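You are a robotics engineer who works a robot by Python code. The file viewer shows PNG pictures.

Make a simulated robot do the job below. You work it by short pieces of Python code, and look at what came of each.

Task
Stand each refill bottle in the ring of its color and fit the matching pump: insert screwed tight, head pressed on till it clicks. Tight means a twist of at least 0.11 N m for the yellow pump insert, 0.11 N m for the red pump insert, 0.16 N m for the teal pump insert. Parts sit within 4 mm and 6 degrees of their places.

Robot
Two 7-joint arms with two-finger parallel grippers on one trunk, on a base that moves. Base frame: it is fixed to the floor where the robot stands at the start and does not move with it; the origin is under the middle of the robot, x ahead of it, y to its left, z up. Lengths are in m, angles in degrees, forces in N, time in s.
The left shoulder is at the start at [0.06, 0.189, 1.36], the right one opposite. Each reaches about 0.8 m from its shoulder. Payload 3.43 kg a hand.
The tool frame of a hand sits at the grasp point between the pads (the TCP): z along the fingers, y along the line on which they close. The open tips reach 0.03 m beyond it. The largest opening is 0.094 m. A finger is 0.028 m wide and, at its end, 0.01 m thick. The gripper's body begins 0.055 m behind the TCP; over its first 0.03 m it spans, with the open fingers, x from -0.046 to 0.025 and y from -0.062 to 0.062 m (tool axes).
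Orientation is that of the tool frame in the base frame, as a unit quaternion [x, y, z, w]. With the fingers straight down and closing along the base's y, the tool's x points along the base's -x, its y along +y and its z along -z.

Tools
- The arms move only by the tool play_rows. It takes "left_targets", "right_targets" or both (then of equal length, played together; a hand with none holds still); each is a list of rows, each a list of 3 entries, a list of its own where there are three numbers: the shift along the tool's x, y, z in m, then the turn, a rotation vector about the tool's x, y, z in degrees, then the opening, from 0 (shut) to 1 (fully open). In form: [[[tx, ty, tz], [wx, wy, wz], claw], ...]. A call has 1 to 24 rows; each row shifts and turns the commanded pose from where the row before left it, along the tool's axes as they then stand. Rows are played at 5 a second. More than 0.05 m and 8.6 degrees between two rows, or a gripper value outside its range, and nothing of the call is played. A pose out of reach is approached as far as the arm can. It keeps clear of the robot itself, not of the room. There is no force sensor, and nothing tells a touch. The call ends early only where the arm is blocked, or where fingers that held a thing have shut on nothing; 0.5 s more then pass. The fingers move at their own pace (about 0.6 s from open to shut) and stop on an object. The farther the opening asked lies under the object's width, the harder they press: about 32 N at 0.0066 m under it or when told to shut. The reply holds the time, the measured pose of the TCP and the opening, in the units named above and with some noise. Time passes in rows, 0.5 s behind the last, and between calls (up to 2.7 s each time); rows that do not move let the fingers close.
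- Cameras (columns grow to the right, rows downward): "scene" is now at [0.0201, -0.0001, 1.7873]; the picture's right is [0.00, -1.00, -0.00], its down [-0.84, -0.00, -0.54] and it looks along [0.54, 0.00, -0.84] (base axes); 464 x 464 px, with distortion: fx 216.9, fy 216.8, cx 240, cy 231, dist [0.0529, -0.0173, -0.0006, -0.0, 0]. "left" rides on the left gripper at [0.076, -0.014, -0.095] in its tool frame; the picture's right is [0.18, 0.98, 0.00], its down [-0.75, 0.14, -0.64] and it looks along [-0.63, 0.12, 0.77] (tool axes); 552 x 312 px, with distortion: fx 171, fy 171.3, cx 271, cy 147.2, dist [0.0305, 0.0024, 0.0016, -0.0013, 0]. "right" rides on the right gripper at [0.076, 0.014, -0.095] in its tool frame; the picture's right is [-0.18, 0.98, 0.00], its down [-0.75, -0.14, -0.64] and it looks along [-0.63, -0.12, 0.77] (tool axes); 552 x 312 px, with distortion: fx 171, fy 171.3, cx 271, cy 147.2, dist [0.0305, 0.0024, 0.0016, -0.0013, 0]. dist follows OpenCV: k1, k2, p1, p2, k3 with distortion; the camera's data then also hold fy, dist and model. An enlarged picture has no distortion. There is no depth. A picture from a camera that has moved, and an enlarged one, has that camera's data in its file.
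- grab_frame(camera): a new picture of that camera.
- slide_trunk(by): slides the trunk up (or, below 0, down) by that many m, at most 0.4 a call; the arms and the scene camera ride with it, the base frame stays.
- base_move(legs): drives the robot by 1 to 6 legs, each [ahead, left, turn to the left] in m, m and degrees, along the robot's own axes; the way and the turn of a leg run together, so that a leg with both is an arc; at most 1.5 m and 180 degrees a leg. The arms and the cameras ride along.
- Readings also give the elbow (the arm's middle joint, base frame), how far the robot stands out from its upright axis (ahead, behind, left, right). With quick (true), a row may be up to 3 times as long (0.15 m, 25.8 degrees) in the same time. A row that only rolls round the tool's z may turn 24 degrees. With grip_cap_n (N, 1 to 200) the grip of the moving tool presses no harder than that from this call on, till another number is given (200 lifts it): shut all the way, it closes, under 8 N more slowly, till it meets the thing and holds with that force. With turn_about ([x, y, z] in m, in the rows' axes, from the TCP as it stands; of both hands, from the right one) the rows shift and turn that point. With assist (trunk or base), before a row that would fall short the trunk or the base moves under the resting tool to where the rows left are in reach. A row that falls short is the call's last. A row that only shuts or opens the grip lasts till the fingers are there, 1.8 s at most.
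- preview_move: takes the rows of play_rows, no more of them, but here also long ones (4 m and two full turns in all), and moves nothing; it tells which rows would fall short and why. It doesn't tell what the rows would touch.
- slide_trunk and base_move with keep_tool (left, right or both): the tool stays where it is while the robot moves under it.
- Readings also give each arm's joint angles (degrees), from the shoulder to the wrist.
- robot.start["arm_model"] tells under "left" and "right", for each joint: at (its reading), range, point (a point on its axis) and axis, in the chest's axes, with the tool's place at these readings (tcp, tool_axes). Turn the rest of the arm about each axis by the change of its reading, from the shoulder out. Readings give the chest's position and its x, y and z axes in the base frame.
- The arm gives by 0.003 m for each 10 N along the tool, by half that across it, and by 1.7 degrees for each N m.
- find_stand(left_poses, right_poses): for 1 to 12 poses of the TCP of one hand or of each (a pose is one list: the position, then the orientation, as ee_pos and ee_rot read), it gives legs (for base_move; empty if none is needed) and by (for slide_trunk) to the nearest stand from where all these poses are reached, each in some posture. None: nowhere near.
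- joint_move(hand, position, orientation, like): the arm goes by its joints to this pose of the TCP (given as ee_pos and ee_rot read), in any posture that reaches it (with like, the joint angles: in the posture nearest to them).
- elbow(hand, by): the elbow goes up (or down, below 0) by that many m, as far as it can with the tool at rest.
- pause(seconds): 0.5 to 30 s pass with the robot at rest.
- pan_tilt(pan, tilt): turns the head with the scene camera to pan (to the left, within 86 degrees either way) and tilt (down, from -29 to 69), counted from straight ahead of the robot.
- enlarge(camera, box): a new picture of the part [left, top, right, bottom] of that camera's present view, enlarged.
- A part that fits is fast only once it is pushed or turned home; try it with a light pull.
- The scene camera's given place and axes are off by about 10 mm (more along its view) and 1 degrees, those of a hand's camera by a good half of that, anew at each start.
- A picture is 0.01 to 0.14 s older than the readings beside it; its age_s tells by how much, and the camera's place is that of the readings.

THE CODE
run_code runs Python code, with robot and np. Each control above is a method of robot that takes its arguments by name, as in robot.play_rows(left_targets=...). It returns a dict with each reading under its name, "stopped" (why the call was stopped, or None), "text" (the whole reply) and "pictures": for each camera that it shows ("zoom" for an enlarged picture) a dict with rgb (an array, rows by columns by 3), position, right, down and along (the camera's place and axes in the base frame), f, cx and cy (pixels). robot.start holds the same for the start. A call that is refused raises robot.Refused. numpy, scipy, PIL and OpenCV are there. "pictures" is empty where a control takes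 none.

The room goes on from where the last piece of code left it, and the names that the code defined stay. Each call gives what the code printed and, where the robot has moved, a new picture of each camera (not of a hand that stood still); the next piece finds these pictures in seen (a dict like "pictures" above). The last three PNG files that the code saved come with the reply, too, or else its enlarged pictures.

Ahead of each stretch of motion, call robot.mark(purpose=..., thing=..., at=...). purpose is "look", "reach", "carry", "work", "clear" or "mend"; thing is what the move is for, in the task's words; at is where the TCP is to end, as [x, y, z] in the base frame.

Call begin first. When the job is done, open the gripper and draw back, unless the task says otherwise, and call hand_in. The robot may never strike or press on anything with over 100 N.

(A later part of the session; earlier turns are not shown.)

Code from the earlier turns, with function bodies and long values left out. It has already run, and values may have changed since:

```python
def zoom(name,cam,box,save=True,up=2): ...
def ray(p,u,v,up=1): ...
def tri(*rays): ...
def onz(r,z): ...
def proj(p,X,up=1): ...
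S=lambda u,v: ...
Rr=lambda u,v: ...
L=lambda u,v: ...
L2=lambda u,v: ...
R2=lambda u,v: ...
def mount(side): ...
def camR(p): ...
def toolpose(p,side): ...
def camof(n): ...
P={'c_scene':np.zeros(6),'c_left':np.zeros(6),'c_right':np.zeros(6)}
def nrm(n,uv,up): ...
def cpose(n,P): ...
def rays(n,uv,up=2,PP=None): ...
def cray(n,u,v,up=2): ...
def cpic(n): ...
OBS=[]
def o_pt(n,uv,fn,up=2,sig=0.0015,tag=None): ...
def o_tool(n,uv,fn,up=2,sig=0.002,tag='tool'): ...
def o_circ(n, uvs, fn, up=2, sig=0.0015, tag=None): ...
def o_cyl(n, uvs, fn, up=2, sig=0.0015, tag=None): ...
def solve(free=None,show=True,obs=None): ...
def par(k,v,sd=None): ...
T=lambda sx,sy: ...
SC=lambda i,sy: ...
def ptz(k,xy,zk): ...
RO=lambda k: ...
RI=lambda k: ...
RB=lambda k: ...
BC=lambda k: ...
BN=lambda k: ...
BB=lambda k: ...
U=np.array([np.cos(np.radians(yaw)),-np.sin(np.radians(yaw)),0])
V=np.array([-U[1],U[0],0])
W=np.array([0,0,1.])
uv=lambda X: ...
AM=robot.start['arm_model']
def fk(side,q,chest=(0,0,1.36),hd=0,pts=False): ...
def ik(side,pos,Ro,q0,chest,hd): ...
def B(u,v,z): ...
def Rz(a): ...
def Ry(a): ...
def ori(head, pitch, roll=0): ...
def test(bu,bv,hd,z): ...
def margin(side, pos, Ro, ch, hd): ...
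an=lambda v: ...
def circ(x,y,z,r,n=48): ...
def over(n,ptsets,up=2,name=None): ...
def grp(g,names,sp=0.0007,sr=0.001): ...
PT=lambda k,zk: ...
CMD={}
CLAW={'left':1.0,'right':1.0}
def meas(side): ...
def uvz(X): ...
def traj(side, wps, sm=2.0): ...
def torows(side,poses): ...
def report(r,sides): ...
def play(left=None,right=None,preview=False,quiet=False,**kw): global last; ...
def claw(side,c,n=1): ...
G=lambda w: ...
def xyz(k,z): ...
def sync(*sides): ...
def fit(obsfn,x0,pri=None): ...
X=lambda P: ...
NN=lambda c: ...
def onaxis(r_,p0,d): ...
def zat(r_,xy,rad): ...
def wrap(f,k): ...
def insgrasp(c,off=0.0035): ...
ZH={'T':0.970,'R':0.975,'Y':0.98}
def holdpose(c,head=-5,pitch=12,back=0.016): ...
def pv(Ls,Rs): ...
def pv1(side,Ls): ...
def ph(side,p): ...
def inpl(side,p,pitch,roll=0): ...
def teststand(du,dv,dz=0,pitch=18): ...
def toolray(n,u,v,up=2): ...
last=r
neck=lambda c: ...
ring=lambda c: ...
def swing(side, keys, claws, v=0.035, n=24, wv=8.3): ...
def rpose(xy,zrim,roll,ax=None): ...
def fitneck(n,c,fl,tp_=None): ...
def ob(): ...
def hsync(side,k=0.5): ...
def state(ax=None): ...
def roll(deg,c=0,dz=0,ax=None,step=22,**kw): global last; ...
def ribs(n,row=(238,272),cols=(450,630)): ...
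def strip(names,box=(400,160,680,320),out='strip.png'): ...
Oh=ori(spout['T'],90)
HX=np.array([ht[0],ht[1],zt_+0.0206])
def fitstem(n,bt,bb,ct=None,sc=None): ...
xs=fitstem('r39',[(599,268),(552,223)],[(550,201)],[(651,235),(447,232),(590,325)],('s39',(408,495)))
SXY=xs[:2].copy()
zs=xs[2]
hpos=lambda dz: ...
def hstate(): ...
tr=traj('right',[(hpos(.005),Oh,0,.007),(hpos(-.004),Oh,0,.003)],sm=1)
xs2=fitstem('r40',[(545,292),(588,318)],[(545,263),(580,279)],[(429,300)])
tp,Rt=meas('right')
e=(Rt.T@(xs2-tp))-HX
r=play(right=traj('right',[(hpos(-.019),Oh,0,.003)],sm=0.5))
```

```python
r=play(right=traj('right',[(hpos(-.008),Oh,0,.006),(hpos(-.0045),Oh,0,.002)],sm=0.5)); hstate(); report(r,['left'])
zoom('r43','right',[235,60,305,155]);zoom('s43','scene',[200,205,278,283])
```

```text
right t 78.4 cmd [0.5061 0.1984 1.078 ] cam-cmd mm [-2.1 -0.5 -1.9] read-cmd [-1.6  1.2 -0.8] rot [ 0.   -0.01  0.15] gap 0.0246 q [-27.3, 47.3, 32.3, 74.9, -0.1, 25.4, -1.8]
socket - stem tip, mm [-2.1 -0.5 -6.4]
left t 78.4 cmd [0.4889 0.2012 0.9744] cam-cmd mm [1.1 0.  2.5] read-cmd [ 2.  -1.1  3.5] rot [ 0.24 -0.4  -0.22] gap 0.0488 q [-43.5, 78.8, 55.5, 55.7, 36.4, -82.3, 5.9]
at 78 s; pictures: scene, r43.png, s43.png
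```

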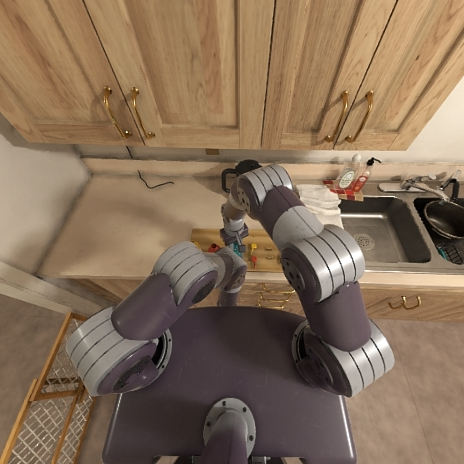

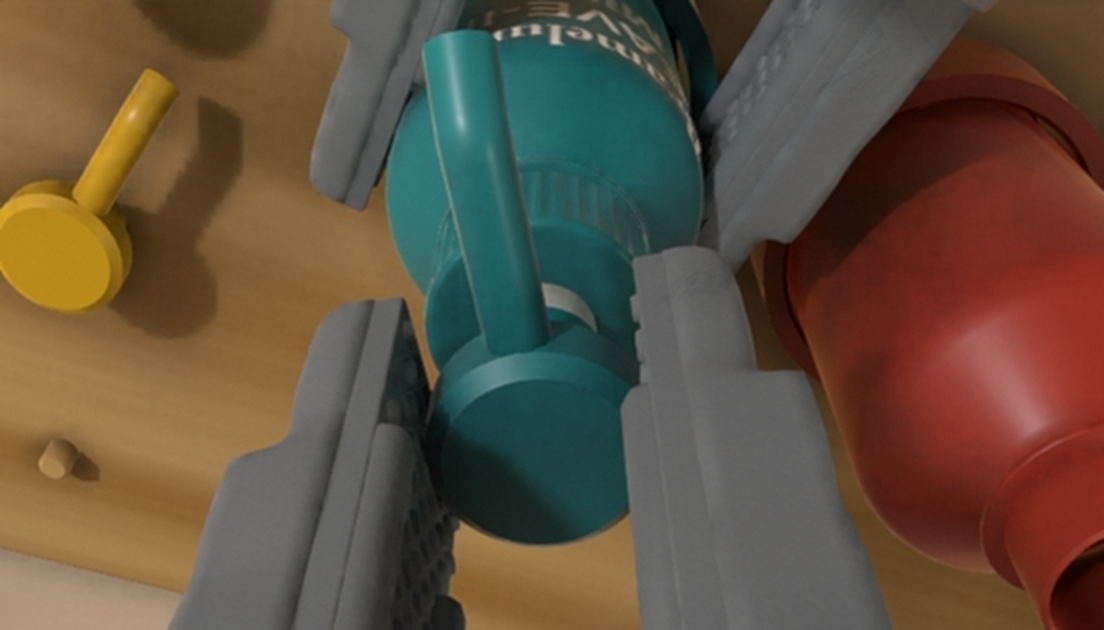

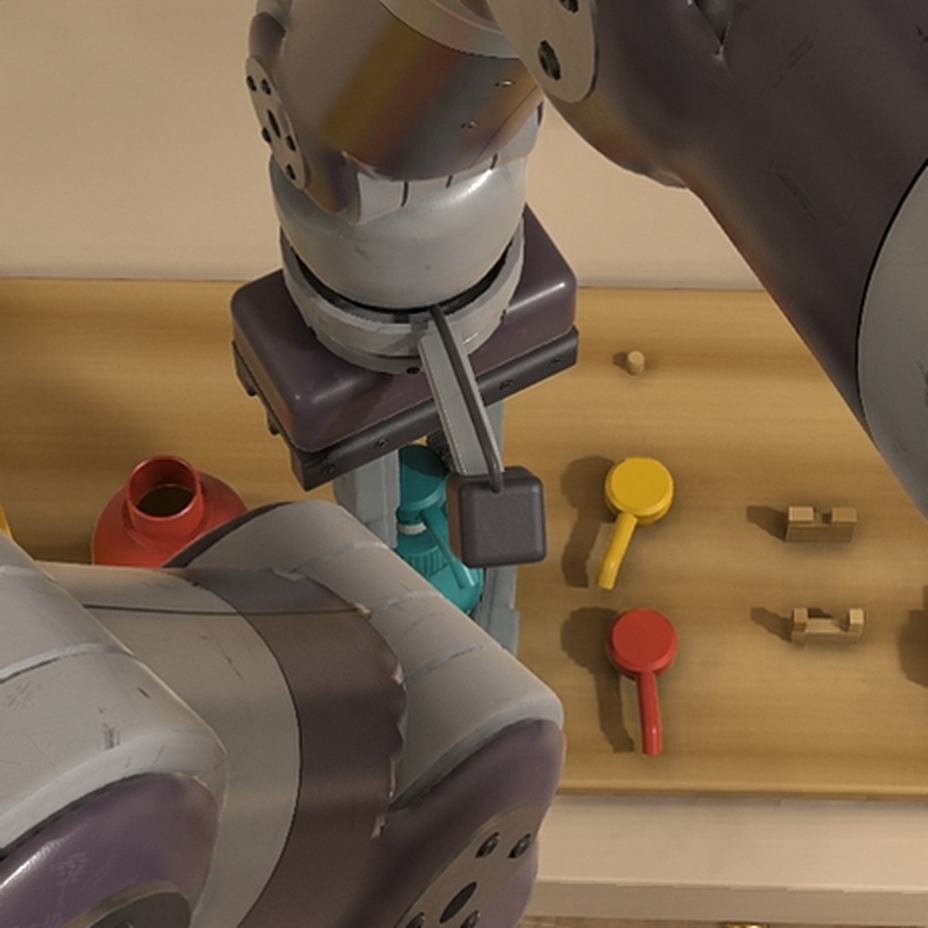

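```python
ZH.update(R=0.985,Y=1.005)
def plan_to_insert(c):
    gp,go=insgrasp(c); p0,R0=CMD['right']; v=uv(gp)[1]
    h0=np.degrees(np.arctan2(*uv(-R0[:,0])[::-1])); r0=ph('right',p0)-h0
    pa=p0+W*.04; pb=B(.465,v+.05,1.045); pm=(pa+pb)/2+W*.025
    w=[(pa,R0,G(.044),.018)]+swing('right',[(0,pa,90,r0,0),(.5,pm,75,r0*.3,0),(1,pb,48,0,0)],[G(.044)]*3,v=.042,n=10)+[(gp-U*.03+W*.007,go,G(.046),.03)]
    return traj('right',w),gp,go
tr,gp,go=plan_to_insert('R')
hp0,ho0=CMD['left']; hp,ho=holdpose('R',0,16)
tl=traj('left',[(hp0-ho0[:,2]*.044,ho0,G(.064),.012),(hp0-ho0[:,2]*.058+V*.02,None,G(.066),.012),(hp-ho[:,2]*.056,ho,G(.07),.02),(hp-ho[:,2]*.03,ho,G(.07),.012)],sm=1.5)
print(len(tl),len(tr)); r=play(left=tl,right=tr,preview=True)
assert 'every row' in r['text']
robot.mark(purpose='clear',thing='teal pump head',at=(CMD['right'][0]+W*.04).tolist())
play(left=claw('left',G(.062)),right=claw('right',G(.042)),quiet=True)
robot.mark(purpose='reach',thing='red pump insert',at=gp.tolist())
r=play(left=tl,right=tr)
zoom('l44','left',[90,40,420,200]);zoom('s44','scene',[265,225,343,303])
```

```text
13 18
every row is in reach
left t 84.6 cmd [0.4598 0.2826 0.9977] cam-cmd mm [ 1.8 -0.9 -0.8] read-cmd [ 0.8 -0.9  1.2] rot [ 0.46 -0.2  -0.19] gap 0.0707 q [-33.9, 76.8, 54.0, 73.9, 32.0, -95.0, 12.8]
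right t 84.6 cmd [ 0.4424 -0.0749  0.9492] cam-cmd mm [-0.3 -1.8  4.2] read-cmd [-1.2 -0.9  1.9] rot [ 0.12 -0.64  0.17] gap 0.0455 q [34.7, 102.0, 67.0, 21.9, -35.2, -102.0, -6.2]
at 85 s; pictures: scene, right, left, l44.png, s44.png
```

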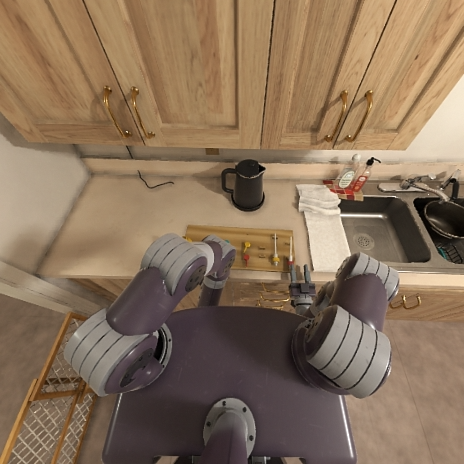

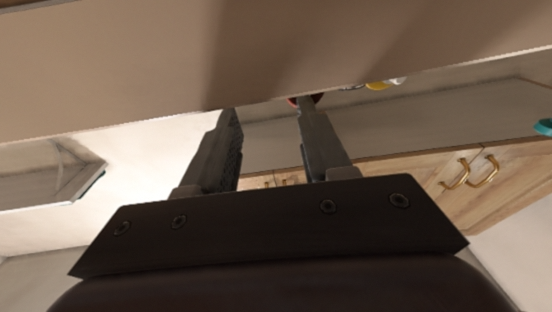

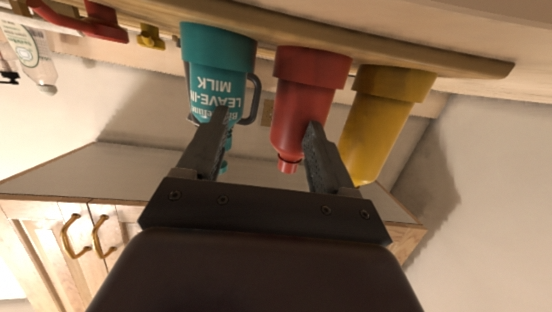

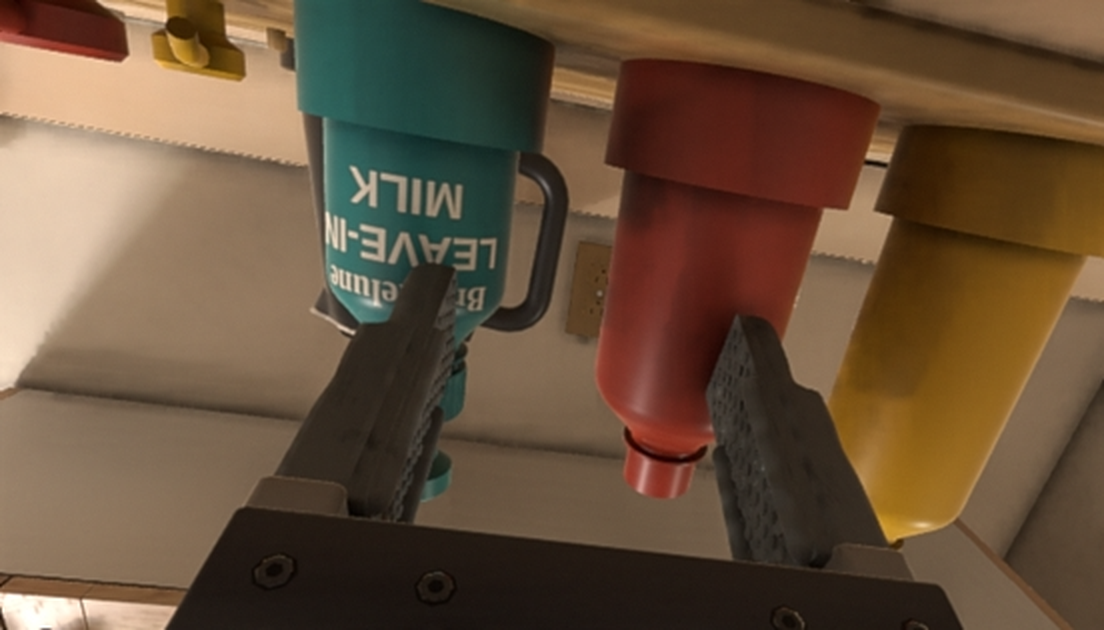

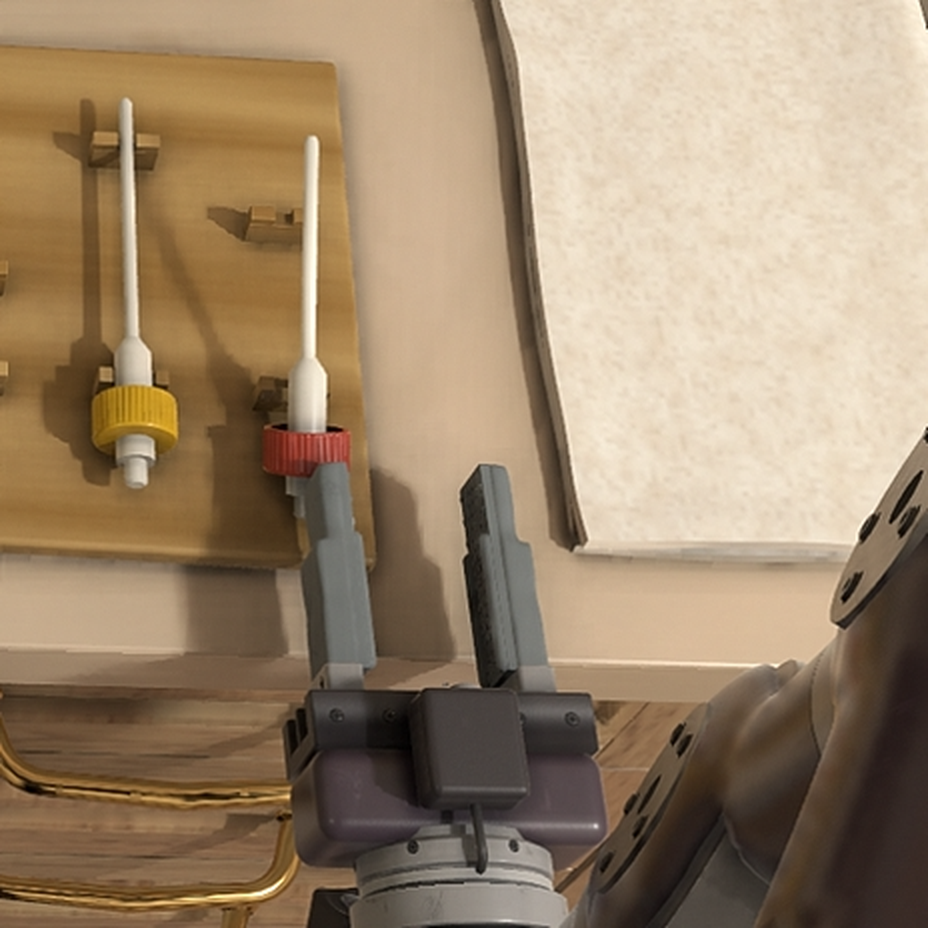

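```python
print(last['text'])
zoom('s45','scene',[170,150,360,340],save=False)
corn=[xyz(k,P['zt'][0]) for k in ('trFR','trNR','trNL','trFL')]
edge=[np.linspace(corn[i],corn[(i+1)%4],30) for i in range(4)]
over('s45',edge,up=3)
zoom('s46','scene',[175,200,255,280]);zoom('s47','scene',[230,210,308,288])
```

```text
time_s: 84.6
left_ee_pos: [0.5239, 0.131, 0.9989]
left_ee_rot: [0.124, 0.788, -0.088, 0.596]
left_finger_gap: 0.0707
left_joint angles: [-33.9, 76.8, 54.0, 73.9, 32.0, -95.0, 12.8]
left_elbow: [0.3899, 0.1288, 1.3159]
right_ee_pos: [0.3983, -0.2043, 0.9511]
right_ee_rot: [0.103, 0.681, -0.106, 0.717]
right_finger_gap: 0.0455
right_joint angles: [34.7, 102.0, 67.0, 21.9, -35.2, -102.0, -6.2]
right_elbow: [0.2114, -0.1558, 1.2146]
left joints allow a turn about the tool's z of: [180.0, -160.0]
right joints allow a turn about the tool's z of: [180.0, -20.0]
trunk travel left (down, up): [-0.985, 0.005]
robot x, y, heading: [0.1141, 0.1584, -16.8]
stands out: [0.432, 0.261, 0.279, 0.35]
chest position: [0.1168, 0.1591, 1.4093]
chest axes: [[0.9574, -0.2887, -0.0002], [0.2887, 0.9574, 0.0007], [0.0, -0.0007, 1.0]]
head pan, tilt: [0.2, 57.0]
at 85 s; pictures: s45.png, s46.png, s47.png
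```

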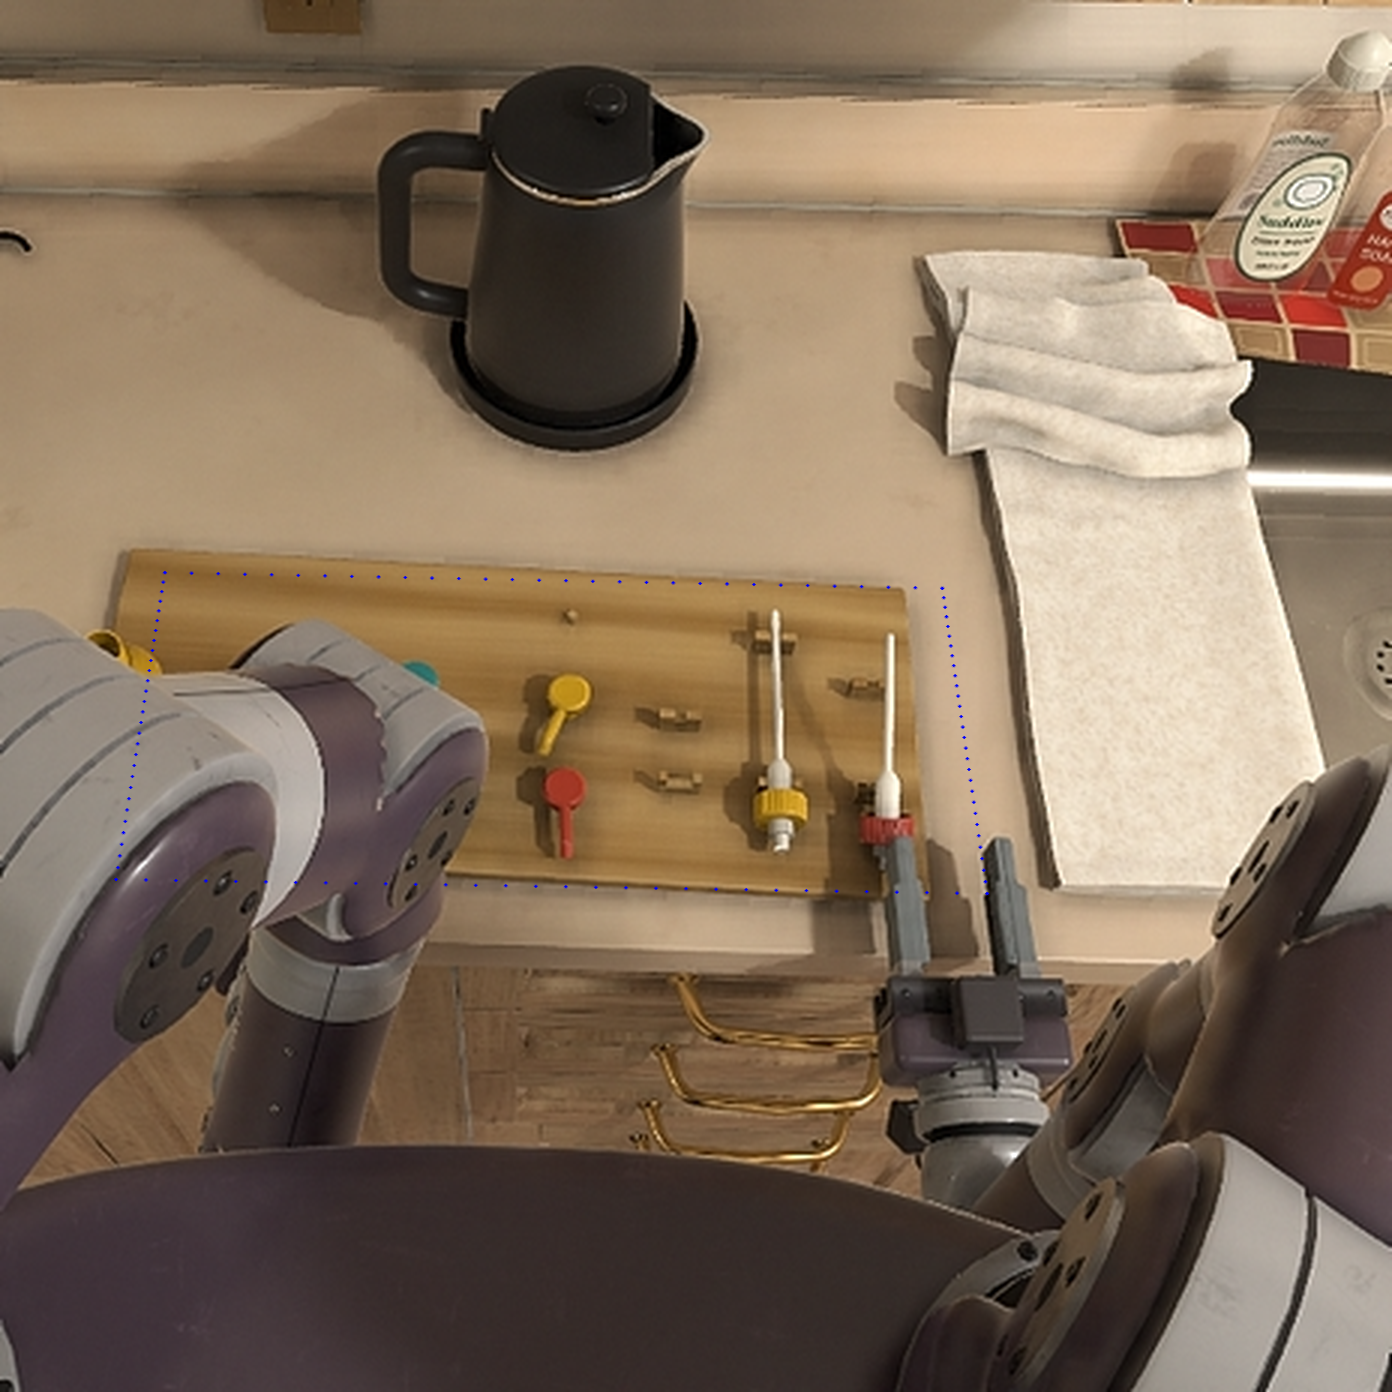

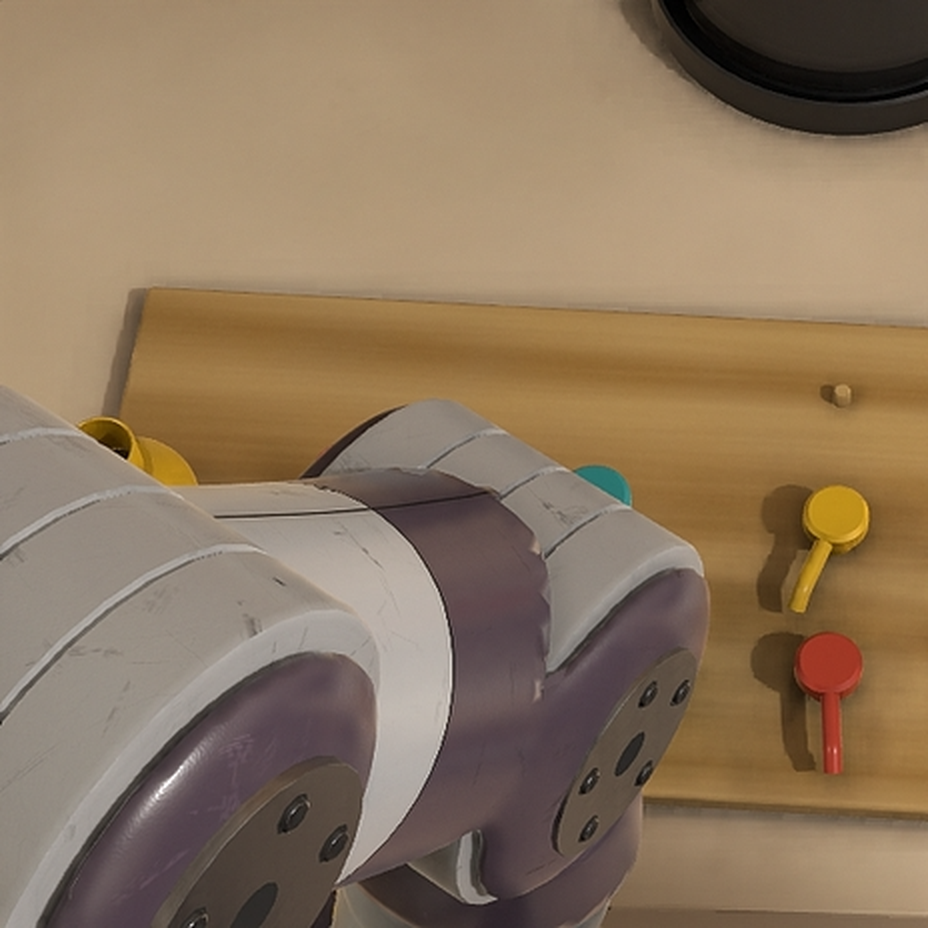

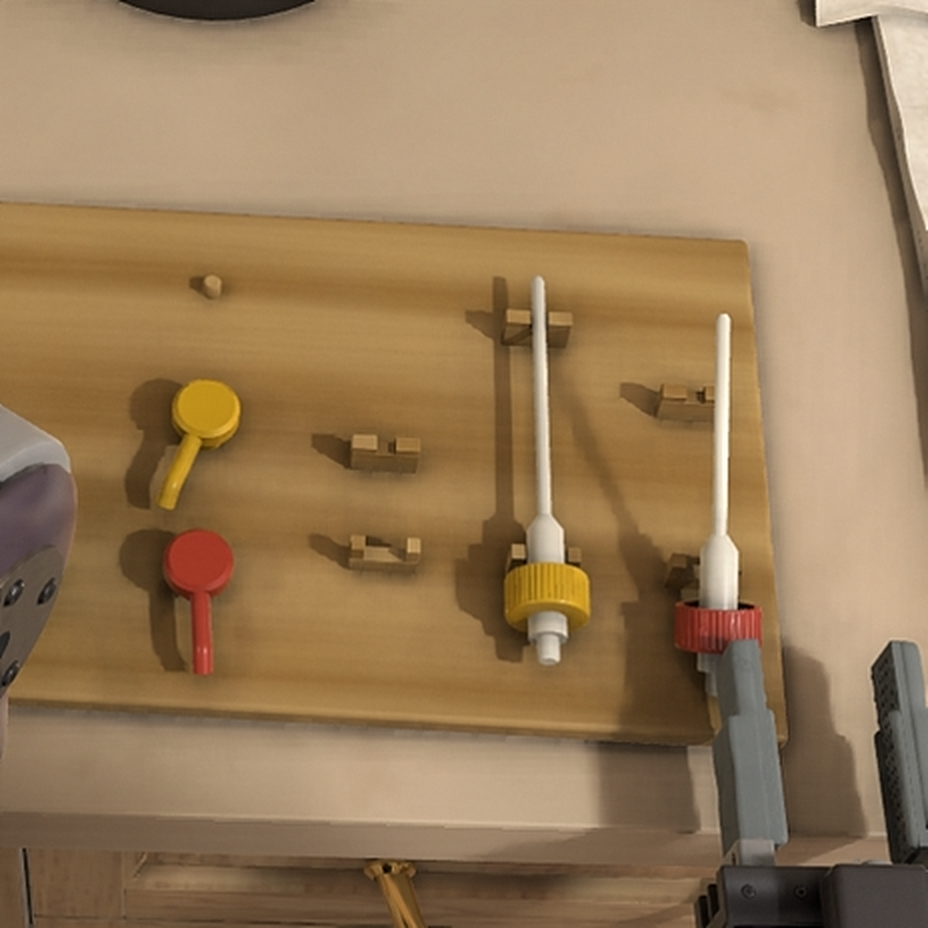

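```python
print('left claw',[round(c*.094,3) for _,_,c in tl[:7]]); print('right claw',[round(c*.094,3) for _,_,c in tr[:7]])
C0=np.mean(corn,0)[:2]
def TX(t,xy): 
    c,s=np.cos(t[2]),np.sin(t[2]); return C0+np.array([[c,-s],[s,c]])@(np.array(xy[:2])-C0)+t[:2]
def tp_(k,z): return lambda P:np.r_[TX(P['_x'],P[k]),z]
def ob():
    z=P['zt'][0]
    o_pt('s46',(149,288),tp_('trFL',z),sig=.003);o_pt('s47',(746,241),tp_('trFR',z),sig=.003)
    o_pt('s47',(206,408),tp_('hY',P['zh'][0]));o_pt('s47',(198,560),tp_('hR',P['zh'][0]))
    o_pt('s47',(548,659),tp_('stemY',P['zstemY'][0]));o_pt('s47',(538,279),tp_('tubeY',P['ztubeY'][0]))
    o_cyl('l44',[(295,20),(298,105),(554,50),(543,145)],lambda P:np.r_[TX(P['_x'],P['gT']),P['gT'][2]],sig=.003)
    o_cyl('l44',[(620,70),(606,158),(878,108),(851,203)],lambda P:np.r_[TX(P['_x'],P['gR']),P['gR'][2]],sig=.003)
t=fit(ob,[0.01,0.03,-0.04]); print('tray shift',uv(t[:2]),np.degrees(t[2]))
for k in ('gT','gR','gY','stemR','tubeR','stemY','hR','hY'): print(k,uv(TX(t,P[k])))
zoom('l48','left',[190,120,260,190]);zoom('r48','right',[490,90,552,160]);zoom('r49','right',[265,65,415,130])
```

```text
left claw [0.005, 0.02, 0.037, 0.053, 0.063, 0.065, 0.066]
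right claw [0.005, 0.018, 0.034, 0.043, 0.044, 0.044, 0.044]
_x [ 0.0175  0.0253 -0.0448] +- [0.6 0.3 4.2]
rms 0.6698944900859097
tray shift [0.0091 0.0293] -2.5664442587056513
gT [0.515  0.2316]
gR [0.5188 0.3143]
gY [0.5227 0.399 ]
stemR [ 0.4699 -0.0413]
tubeR [ 0.6081 -0.0474]
stemY [0.4729 0.0184]
hR [0.5085 0.147 ]
hY [0.5734 0.1436]
at 85 s; pictures: l48.png, r48.png, r49.png
```

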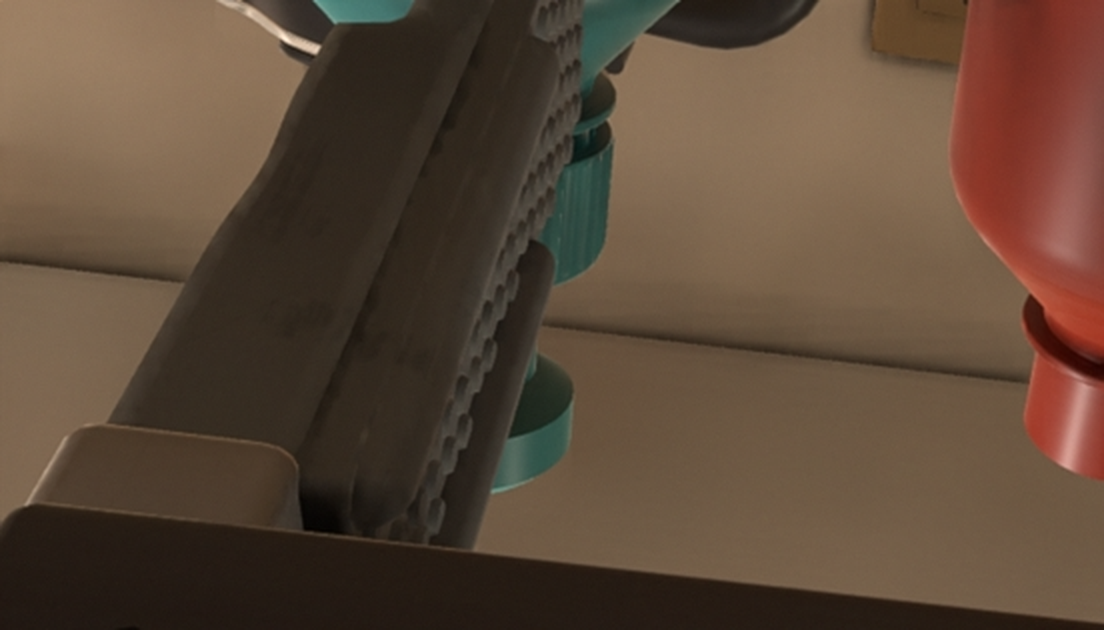

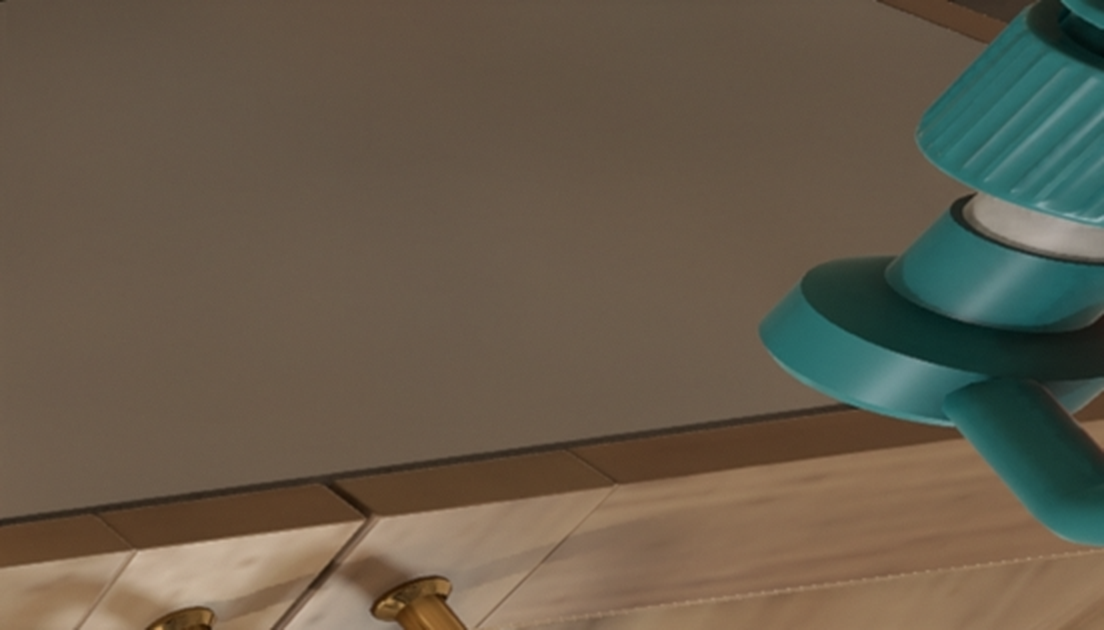

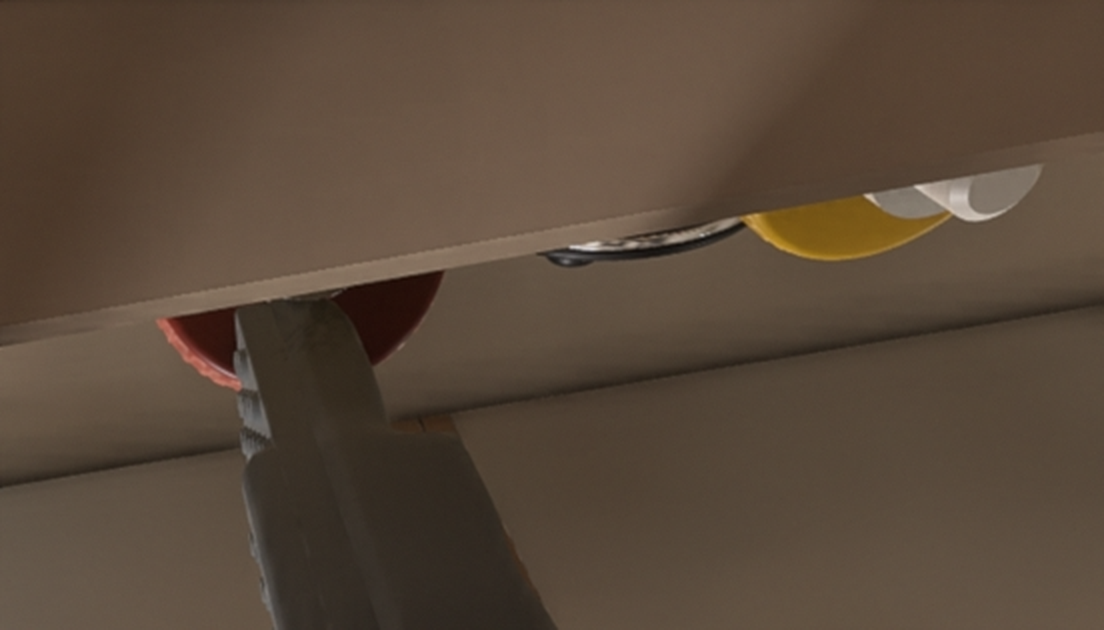

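```python
sync('left','right')
pr,Rr0=CMD['right']; pl,Rl0=CMD['left']
print(CLAW)
robot.mark(purpose='mend',thing='red pump insert',at=(pr+W*.014-U*.008).tolist())
tr=traj('right',[(pr+W*.013,None,None,.002),(pr+W*.016-U*.008,None,None,.006)],sm=1)
tl=traj('left',[(pl-U*.016,None,None,.004)],sm=1)
r=play(left=tl,right=tr)
zoom('s50','scene',[230,210,308,288]);zoom('s51','scene',[175,200,255,280]);zoom('l50','left',[90,10,440,200])
```

```text
{'left': 0.7446808510638299, 'right': 0.48936170212765956}
left t 87.4 cmd [0.4457 0.2817 0.9969] cam-cmd mm [-1.1  0.8  1.1] read-cmd [0.9 0.3 1. ] rot [0.04 0.07 0.02] gap 0.0707 q [-36.8, 76.9, 55.5, 74.6, 34.8, -96.2, 15.1]
right t 87.4 cmd [ 0.4341 -0.0767  0.9694] cam-cmd mm [ 1.4  1.6 -2.5] read-cmd [ 2.2  1.2 -3. ] rot [-0.22  0.58  0.05] gap 0.0455 q [35.7, 96.0, 72.3, 25.0, -36.4, -103.3, -8.0]
at 87 s; pictures: scene, right, left, s50.png, s51.png, l50.png
```

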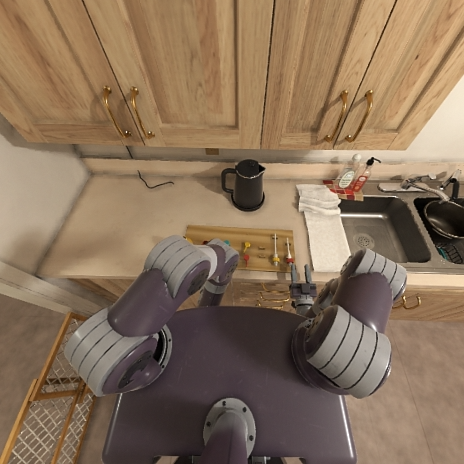

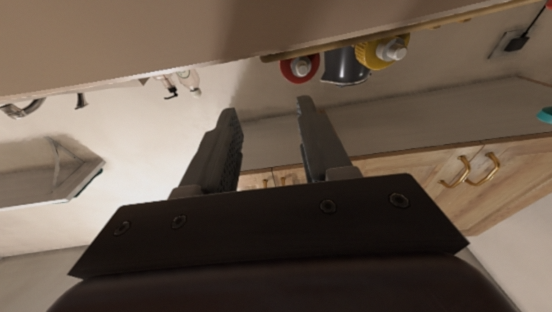

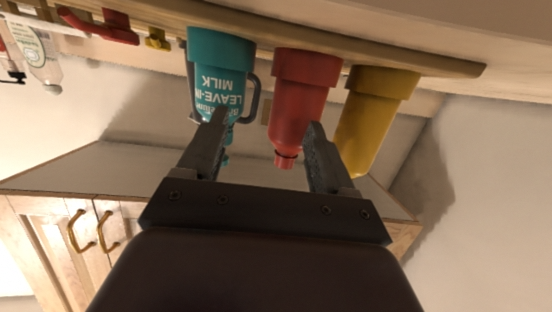

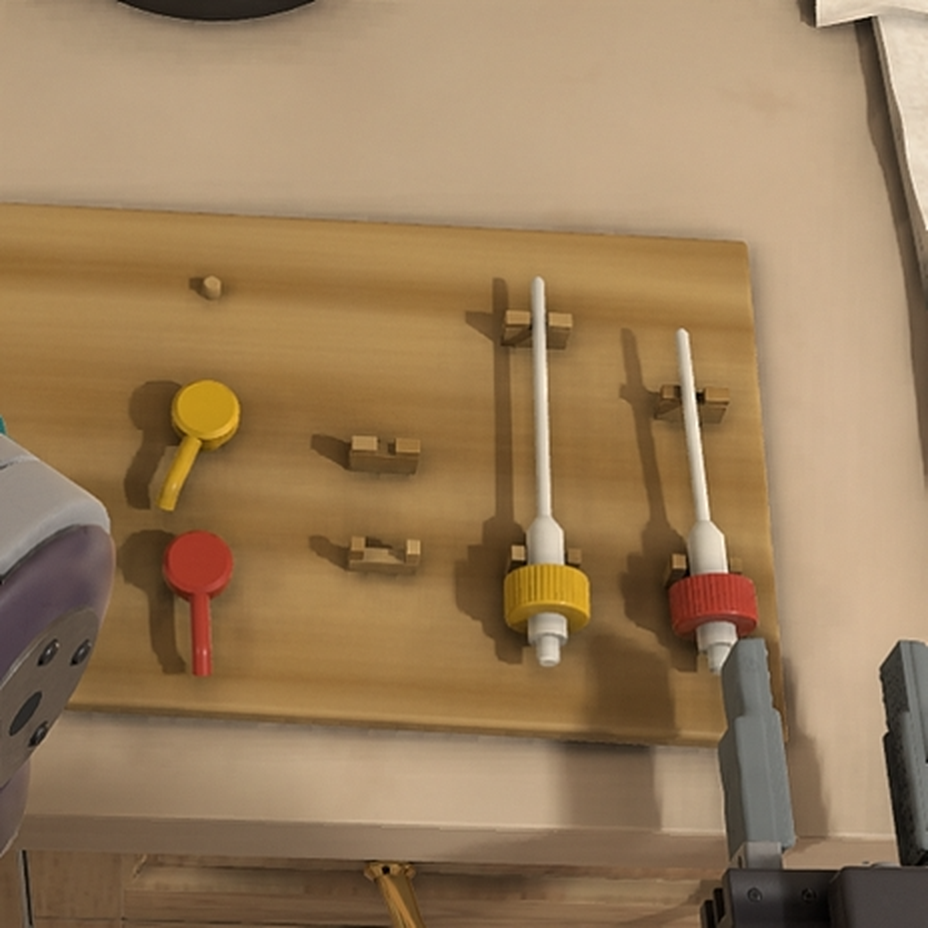

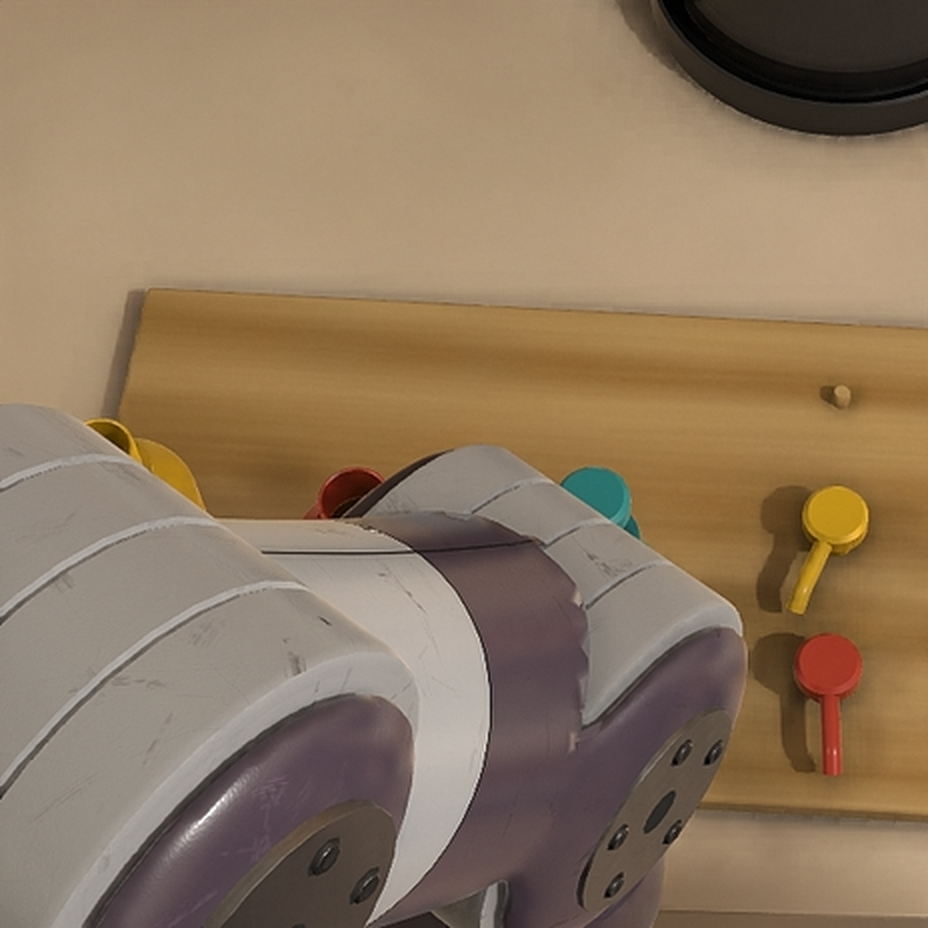

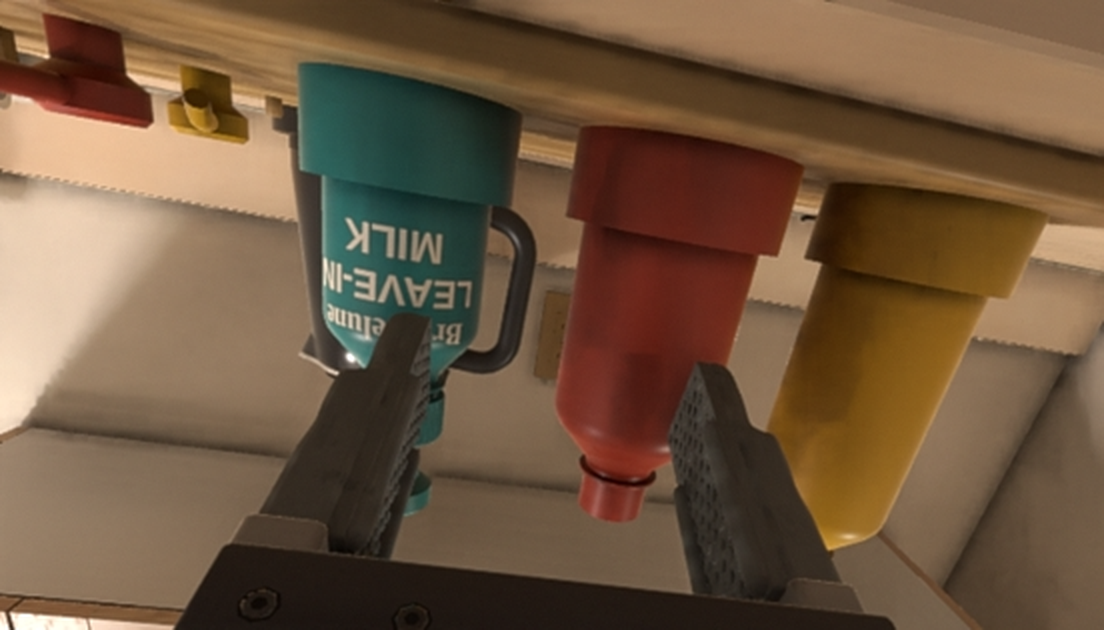

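```python
zoom('r50','right',[262,25,420,95],save=True)
P0={k:v.copy() for k,v in P.items()}
for k in ('gT','gR','gY','nT','nR','nY','stemR','tubeR','stemY','tubeY','hR','hY','trFR','trNR','trNL','trFL'): P[k]=np.r_[TX(t,P0[k]),P0[k][2:]]
OBS_OLD=list(OBS); OBS.clear()
robot.mark(purpose='mend',thing='red refill bottle',at=holdpose('R',0,16)[0].tolist())
r=robot.base_move(legs=[[0.006,0.04,0]]); last=r; print(r['text'])
CH=np.array(last['chest position']); HD=last['robot x, y, heading'][2]
SH={s_:CH+Rz(HD)@np.array(AM[s_]['point'][1]) for s_ in ('left','right')}
zoom('r52','right',[215,30,375,100]);zoom('s52','scene',[235,210,313,288])
```

```text
time_s: 88.9
left_ee_pos: [0.5291, 0.1747, 0.9982]
left_ee_rot: [0.125, 0.789, -0.09, 0.595]
left_finger_gap: 0.0707
left_joint angles: [-36.7, 76.9, 55.5, 74.6, 34.7, -96.3, 15.1]
left_elbow: [0.3946, 0.1592, 1.3106]
right_ee_pos: [0.4106, -0.1628, 0.9662]
right_ee_rot: [0.103, 0.685, -0.109, 0.713]
right_finger_gap: 0.0455
right_joint angles: [35.7, 96.0, 72.3, 25.0, -36.4, -103.3, -8.0]
right_elbow: [0.2318, -0.1246, 1.2289]
trunk travel left (down, up): [-0.981, 0.009]
robot x, y, heading: [0.1345, 0.1969, -16.9]
stands out: [0.417, 0.259, 0.282, 0.352]
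chest position: [0.136, 0.1978, 1.409]
chest axes: [[0.9574, -0.2887, -0.0015], [0.2887, 0.9574, -0.0009], [0.0017, 0.0004, 1.0]]
head pan, tilt: [0.3, 57.0]
at 89 s; pictures: scene, right, left, r50.png, r52.png, s52.png
```

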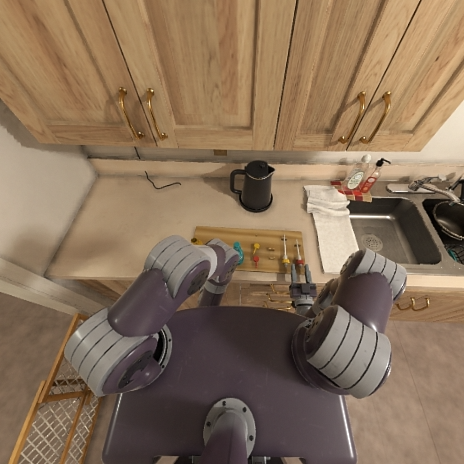

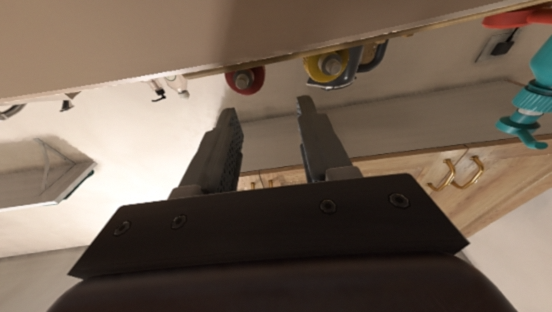

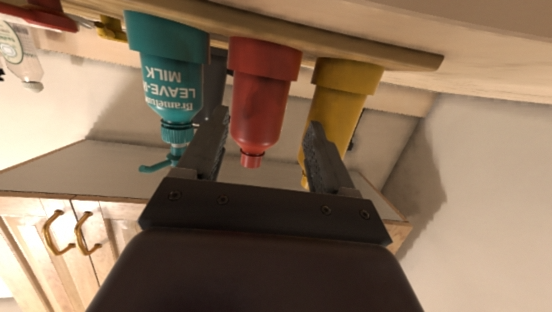

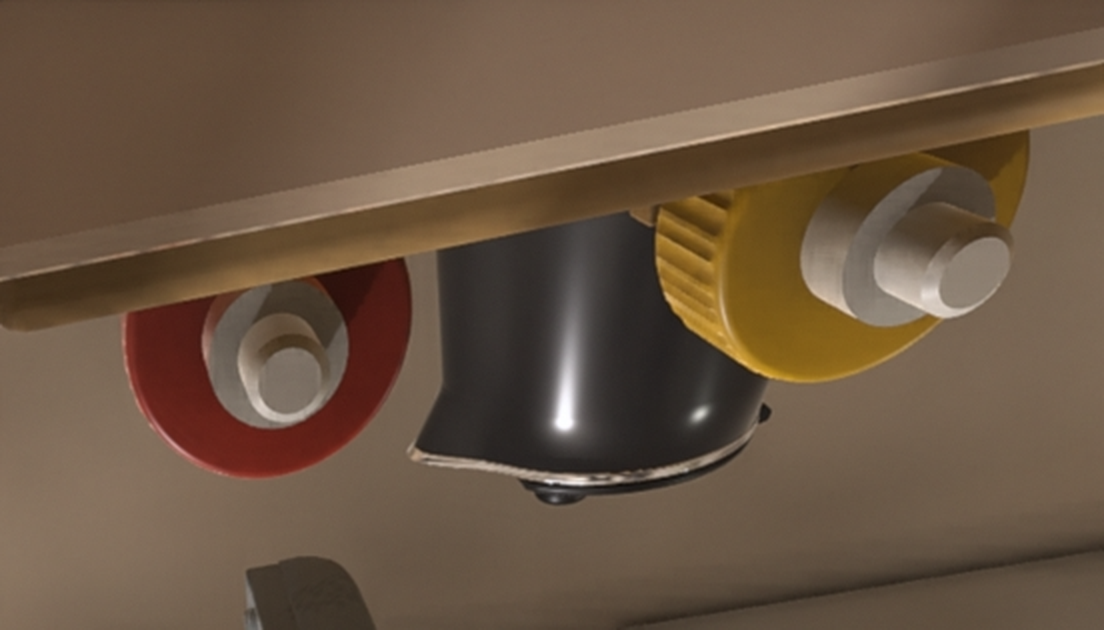

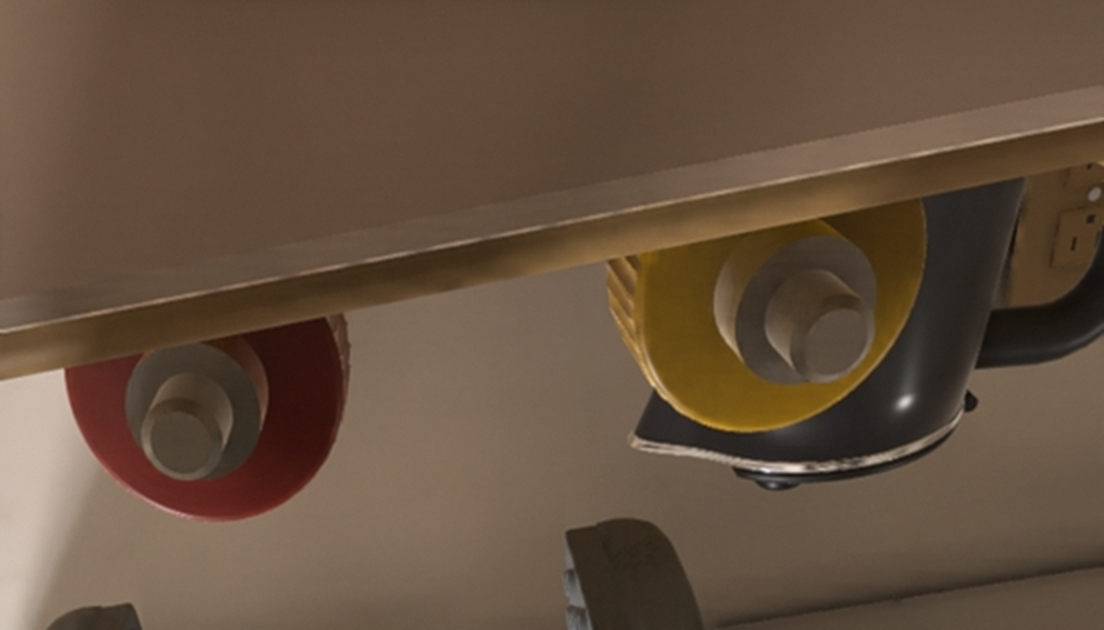

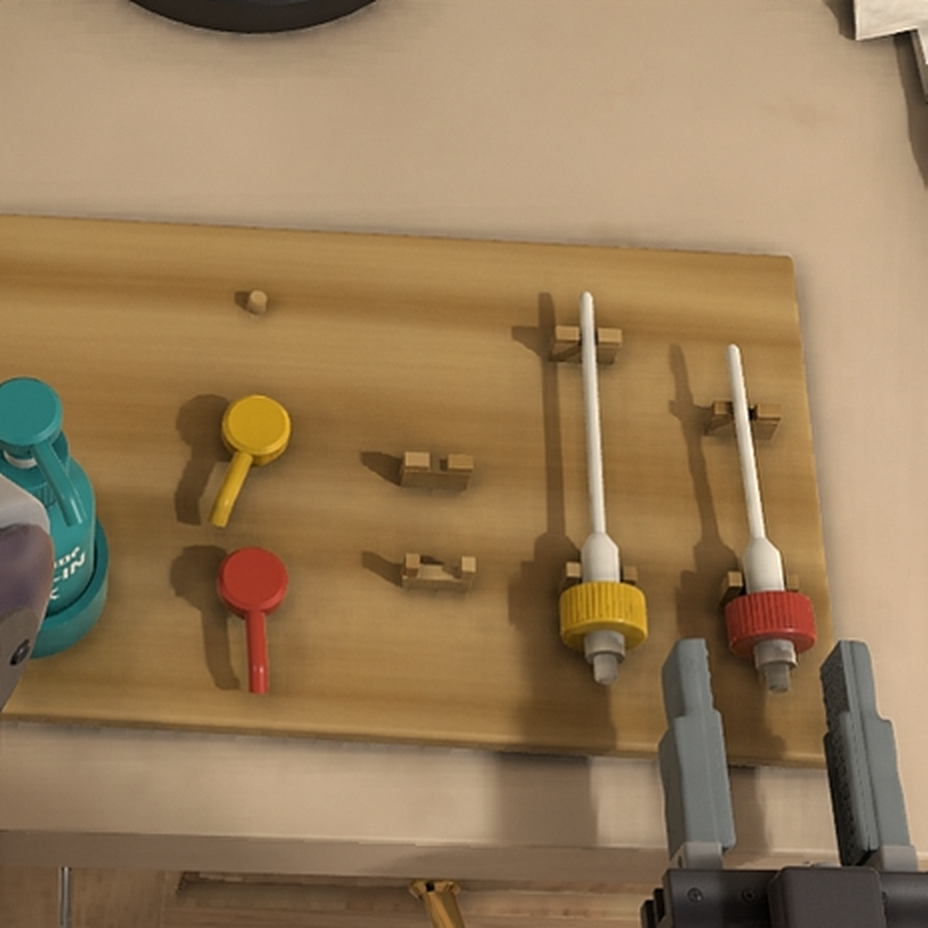

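```python
a,e=tri(cray('r50',289,381),cray('r52',181,443),cray('s52',778,686),cray('s50',720,666)); print('stemR',uvz(a),e)
b=onz(cray('s52',733,348),0.9441); print('tubeR',uvz(b),uvz(onz(cray('s50',682,332),0.9441)),np.linalg.norm(b-a),'scene stem',uvz(onz(cray('s52',778,686),a[2])))
a2,e=tri(cray('r50',975,273),cray('r52',836,342),cray('s52',605,678),cray('s50',548,660)); print('stemY',uvz(a2),e,uv(P['stemY']))
b2=onz(cray('s52',586,295),0.941); print('tubeY',uvz(b2),uv(P['tubeY']),np.linalg.norm(b2-a2),'scene stem',uvz(onz(cray('s52',605,678),a2[2])))
zoom('l52','left',[110,5,400,190]);zoom('l53','left',[130,110,215,180]);zoom('r53','right',[480,70,552,160])
```

```text
stemR [ 0.4718 -0.0449  0.939 ] [0.0005, 0.0008, 0.0007, 0.0006]
tubeR [ 0.6111 -0.0433  0.9441] [ 0.6112 -0.0431  0.9441] 0.13932314954809202 scene stem [ 0.4715 -0.0442  0.939 ]
stemY [0.4727 0.0187 0.9409] [0.0004, 0.0003, 0.0003, 0.0001] [0.4729 0.0184]
tubeY [0.6361 0.0114 0.941 ] [0.6356 0.0113] 0.16364369832046702 scene stem [0.4725 0.0191 0.9409]
at 89 s; pictures: l52.png, l53.png, r53.png
```

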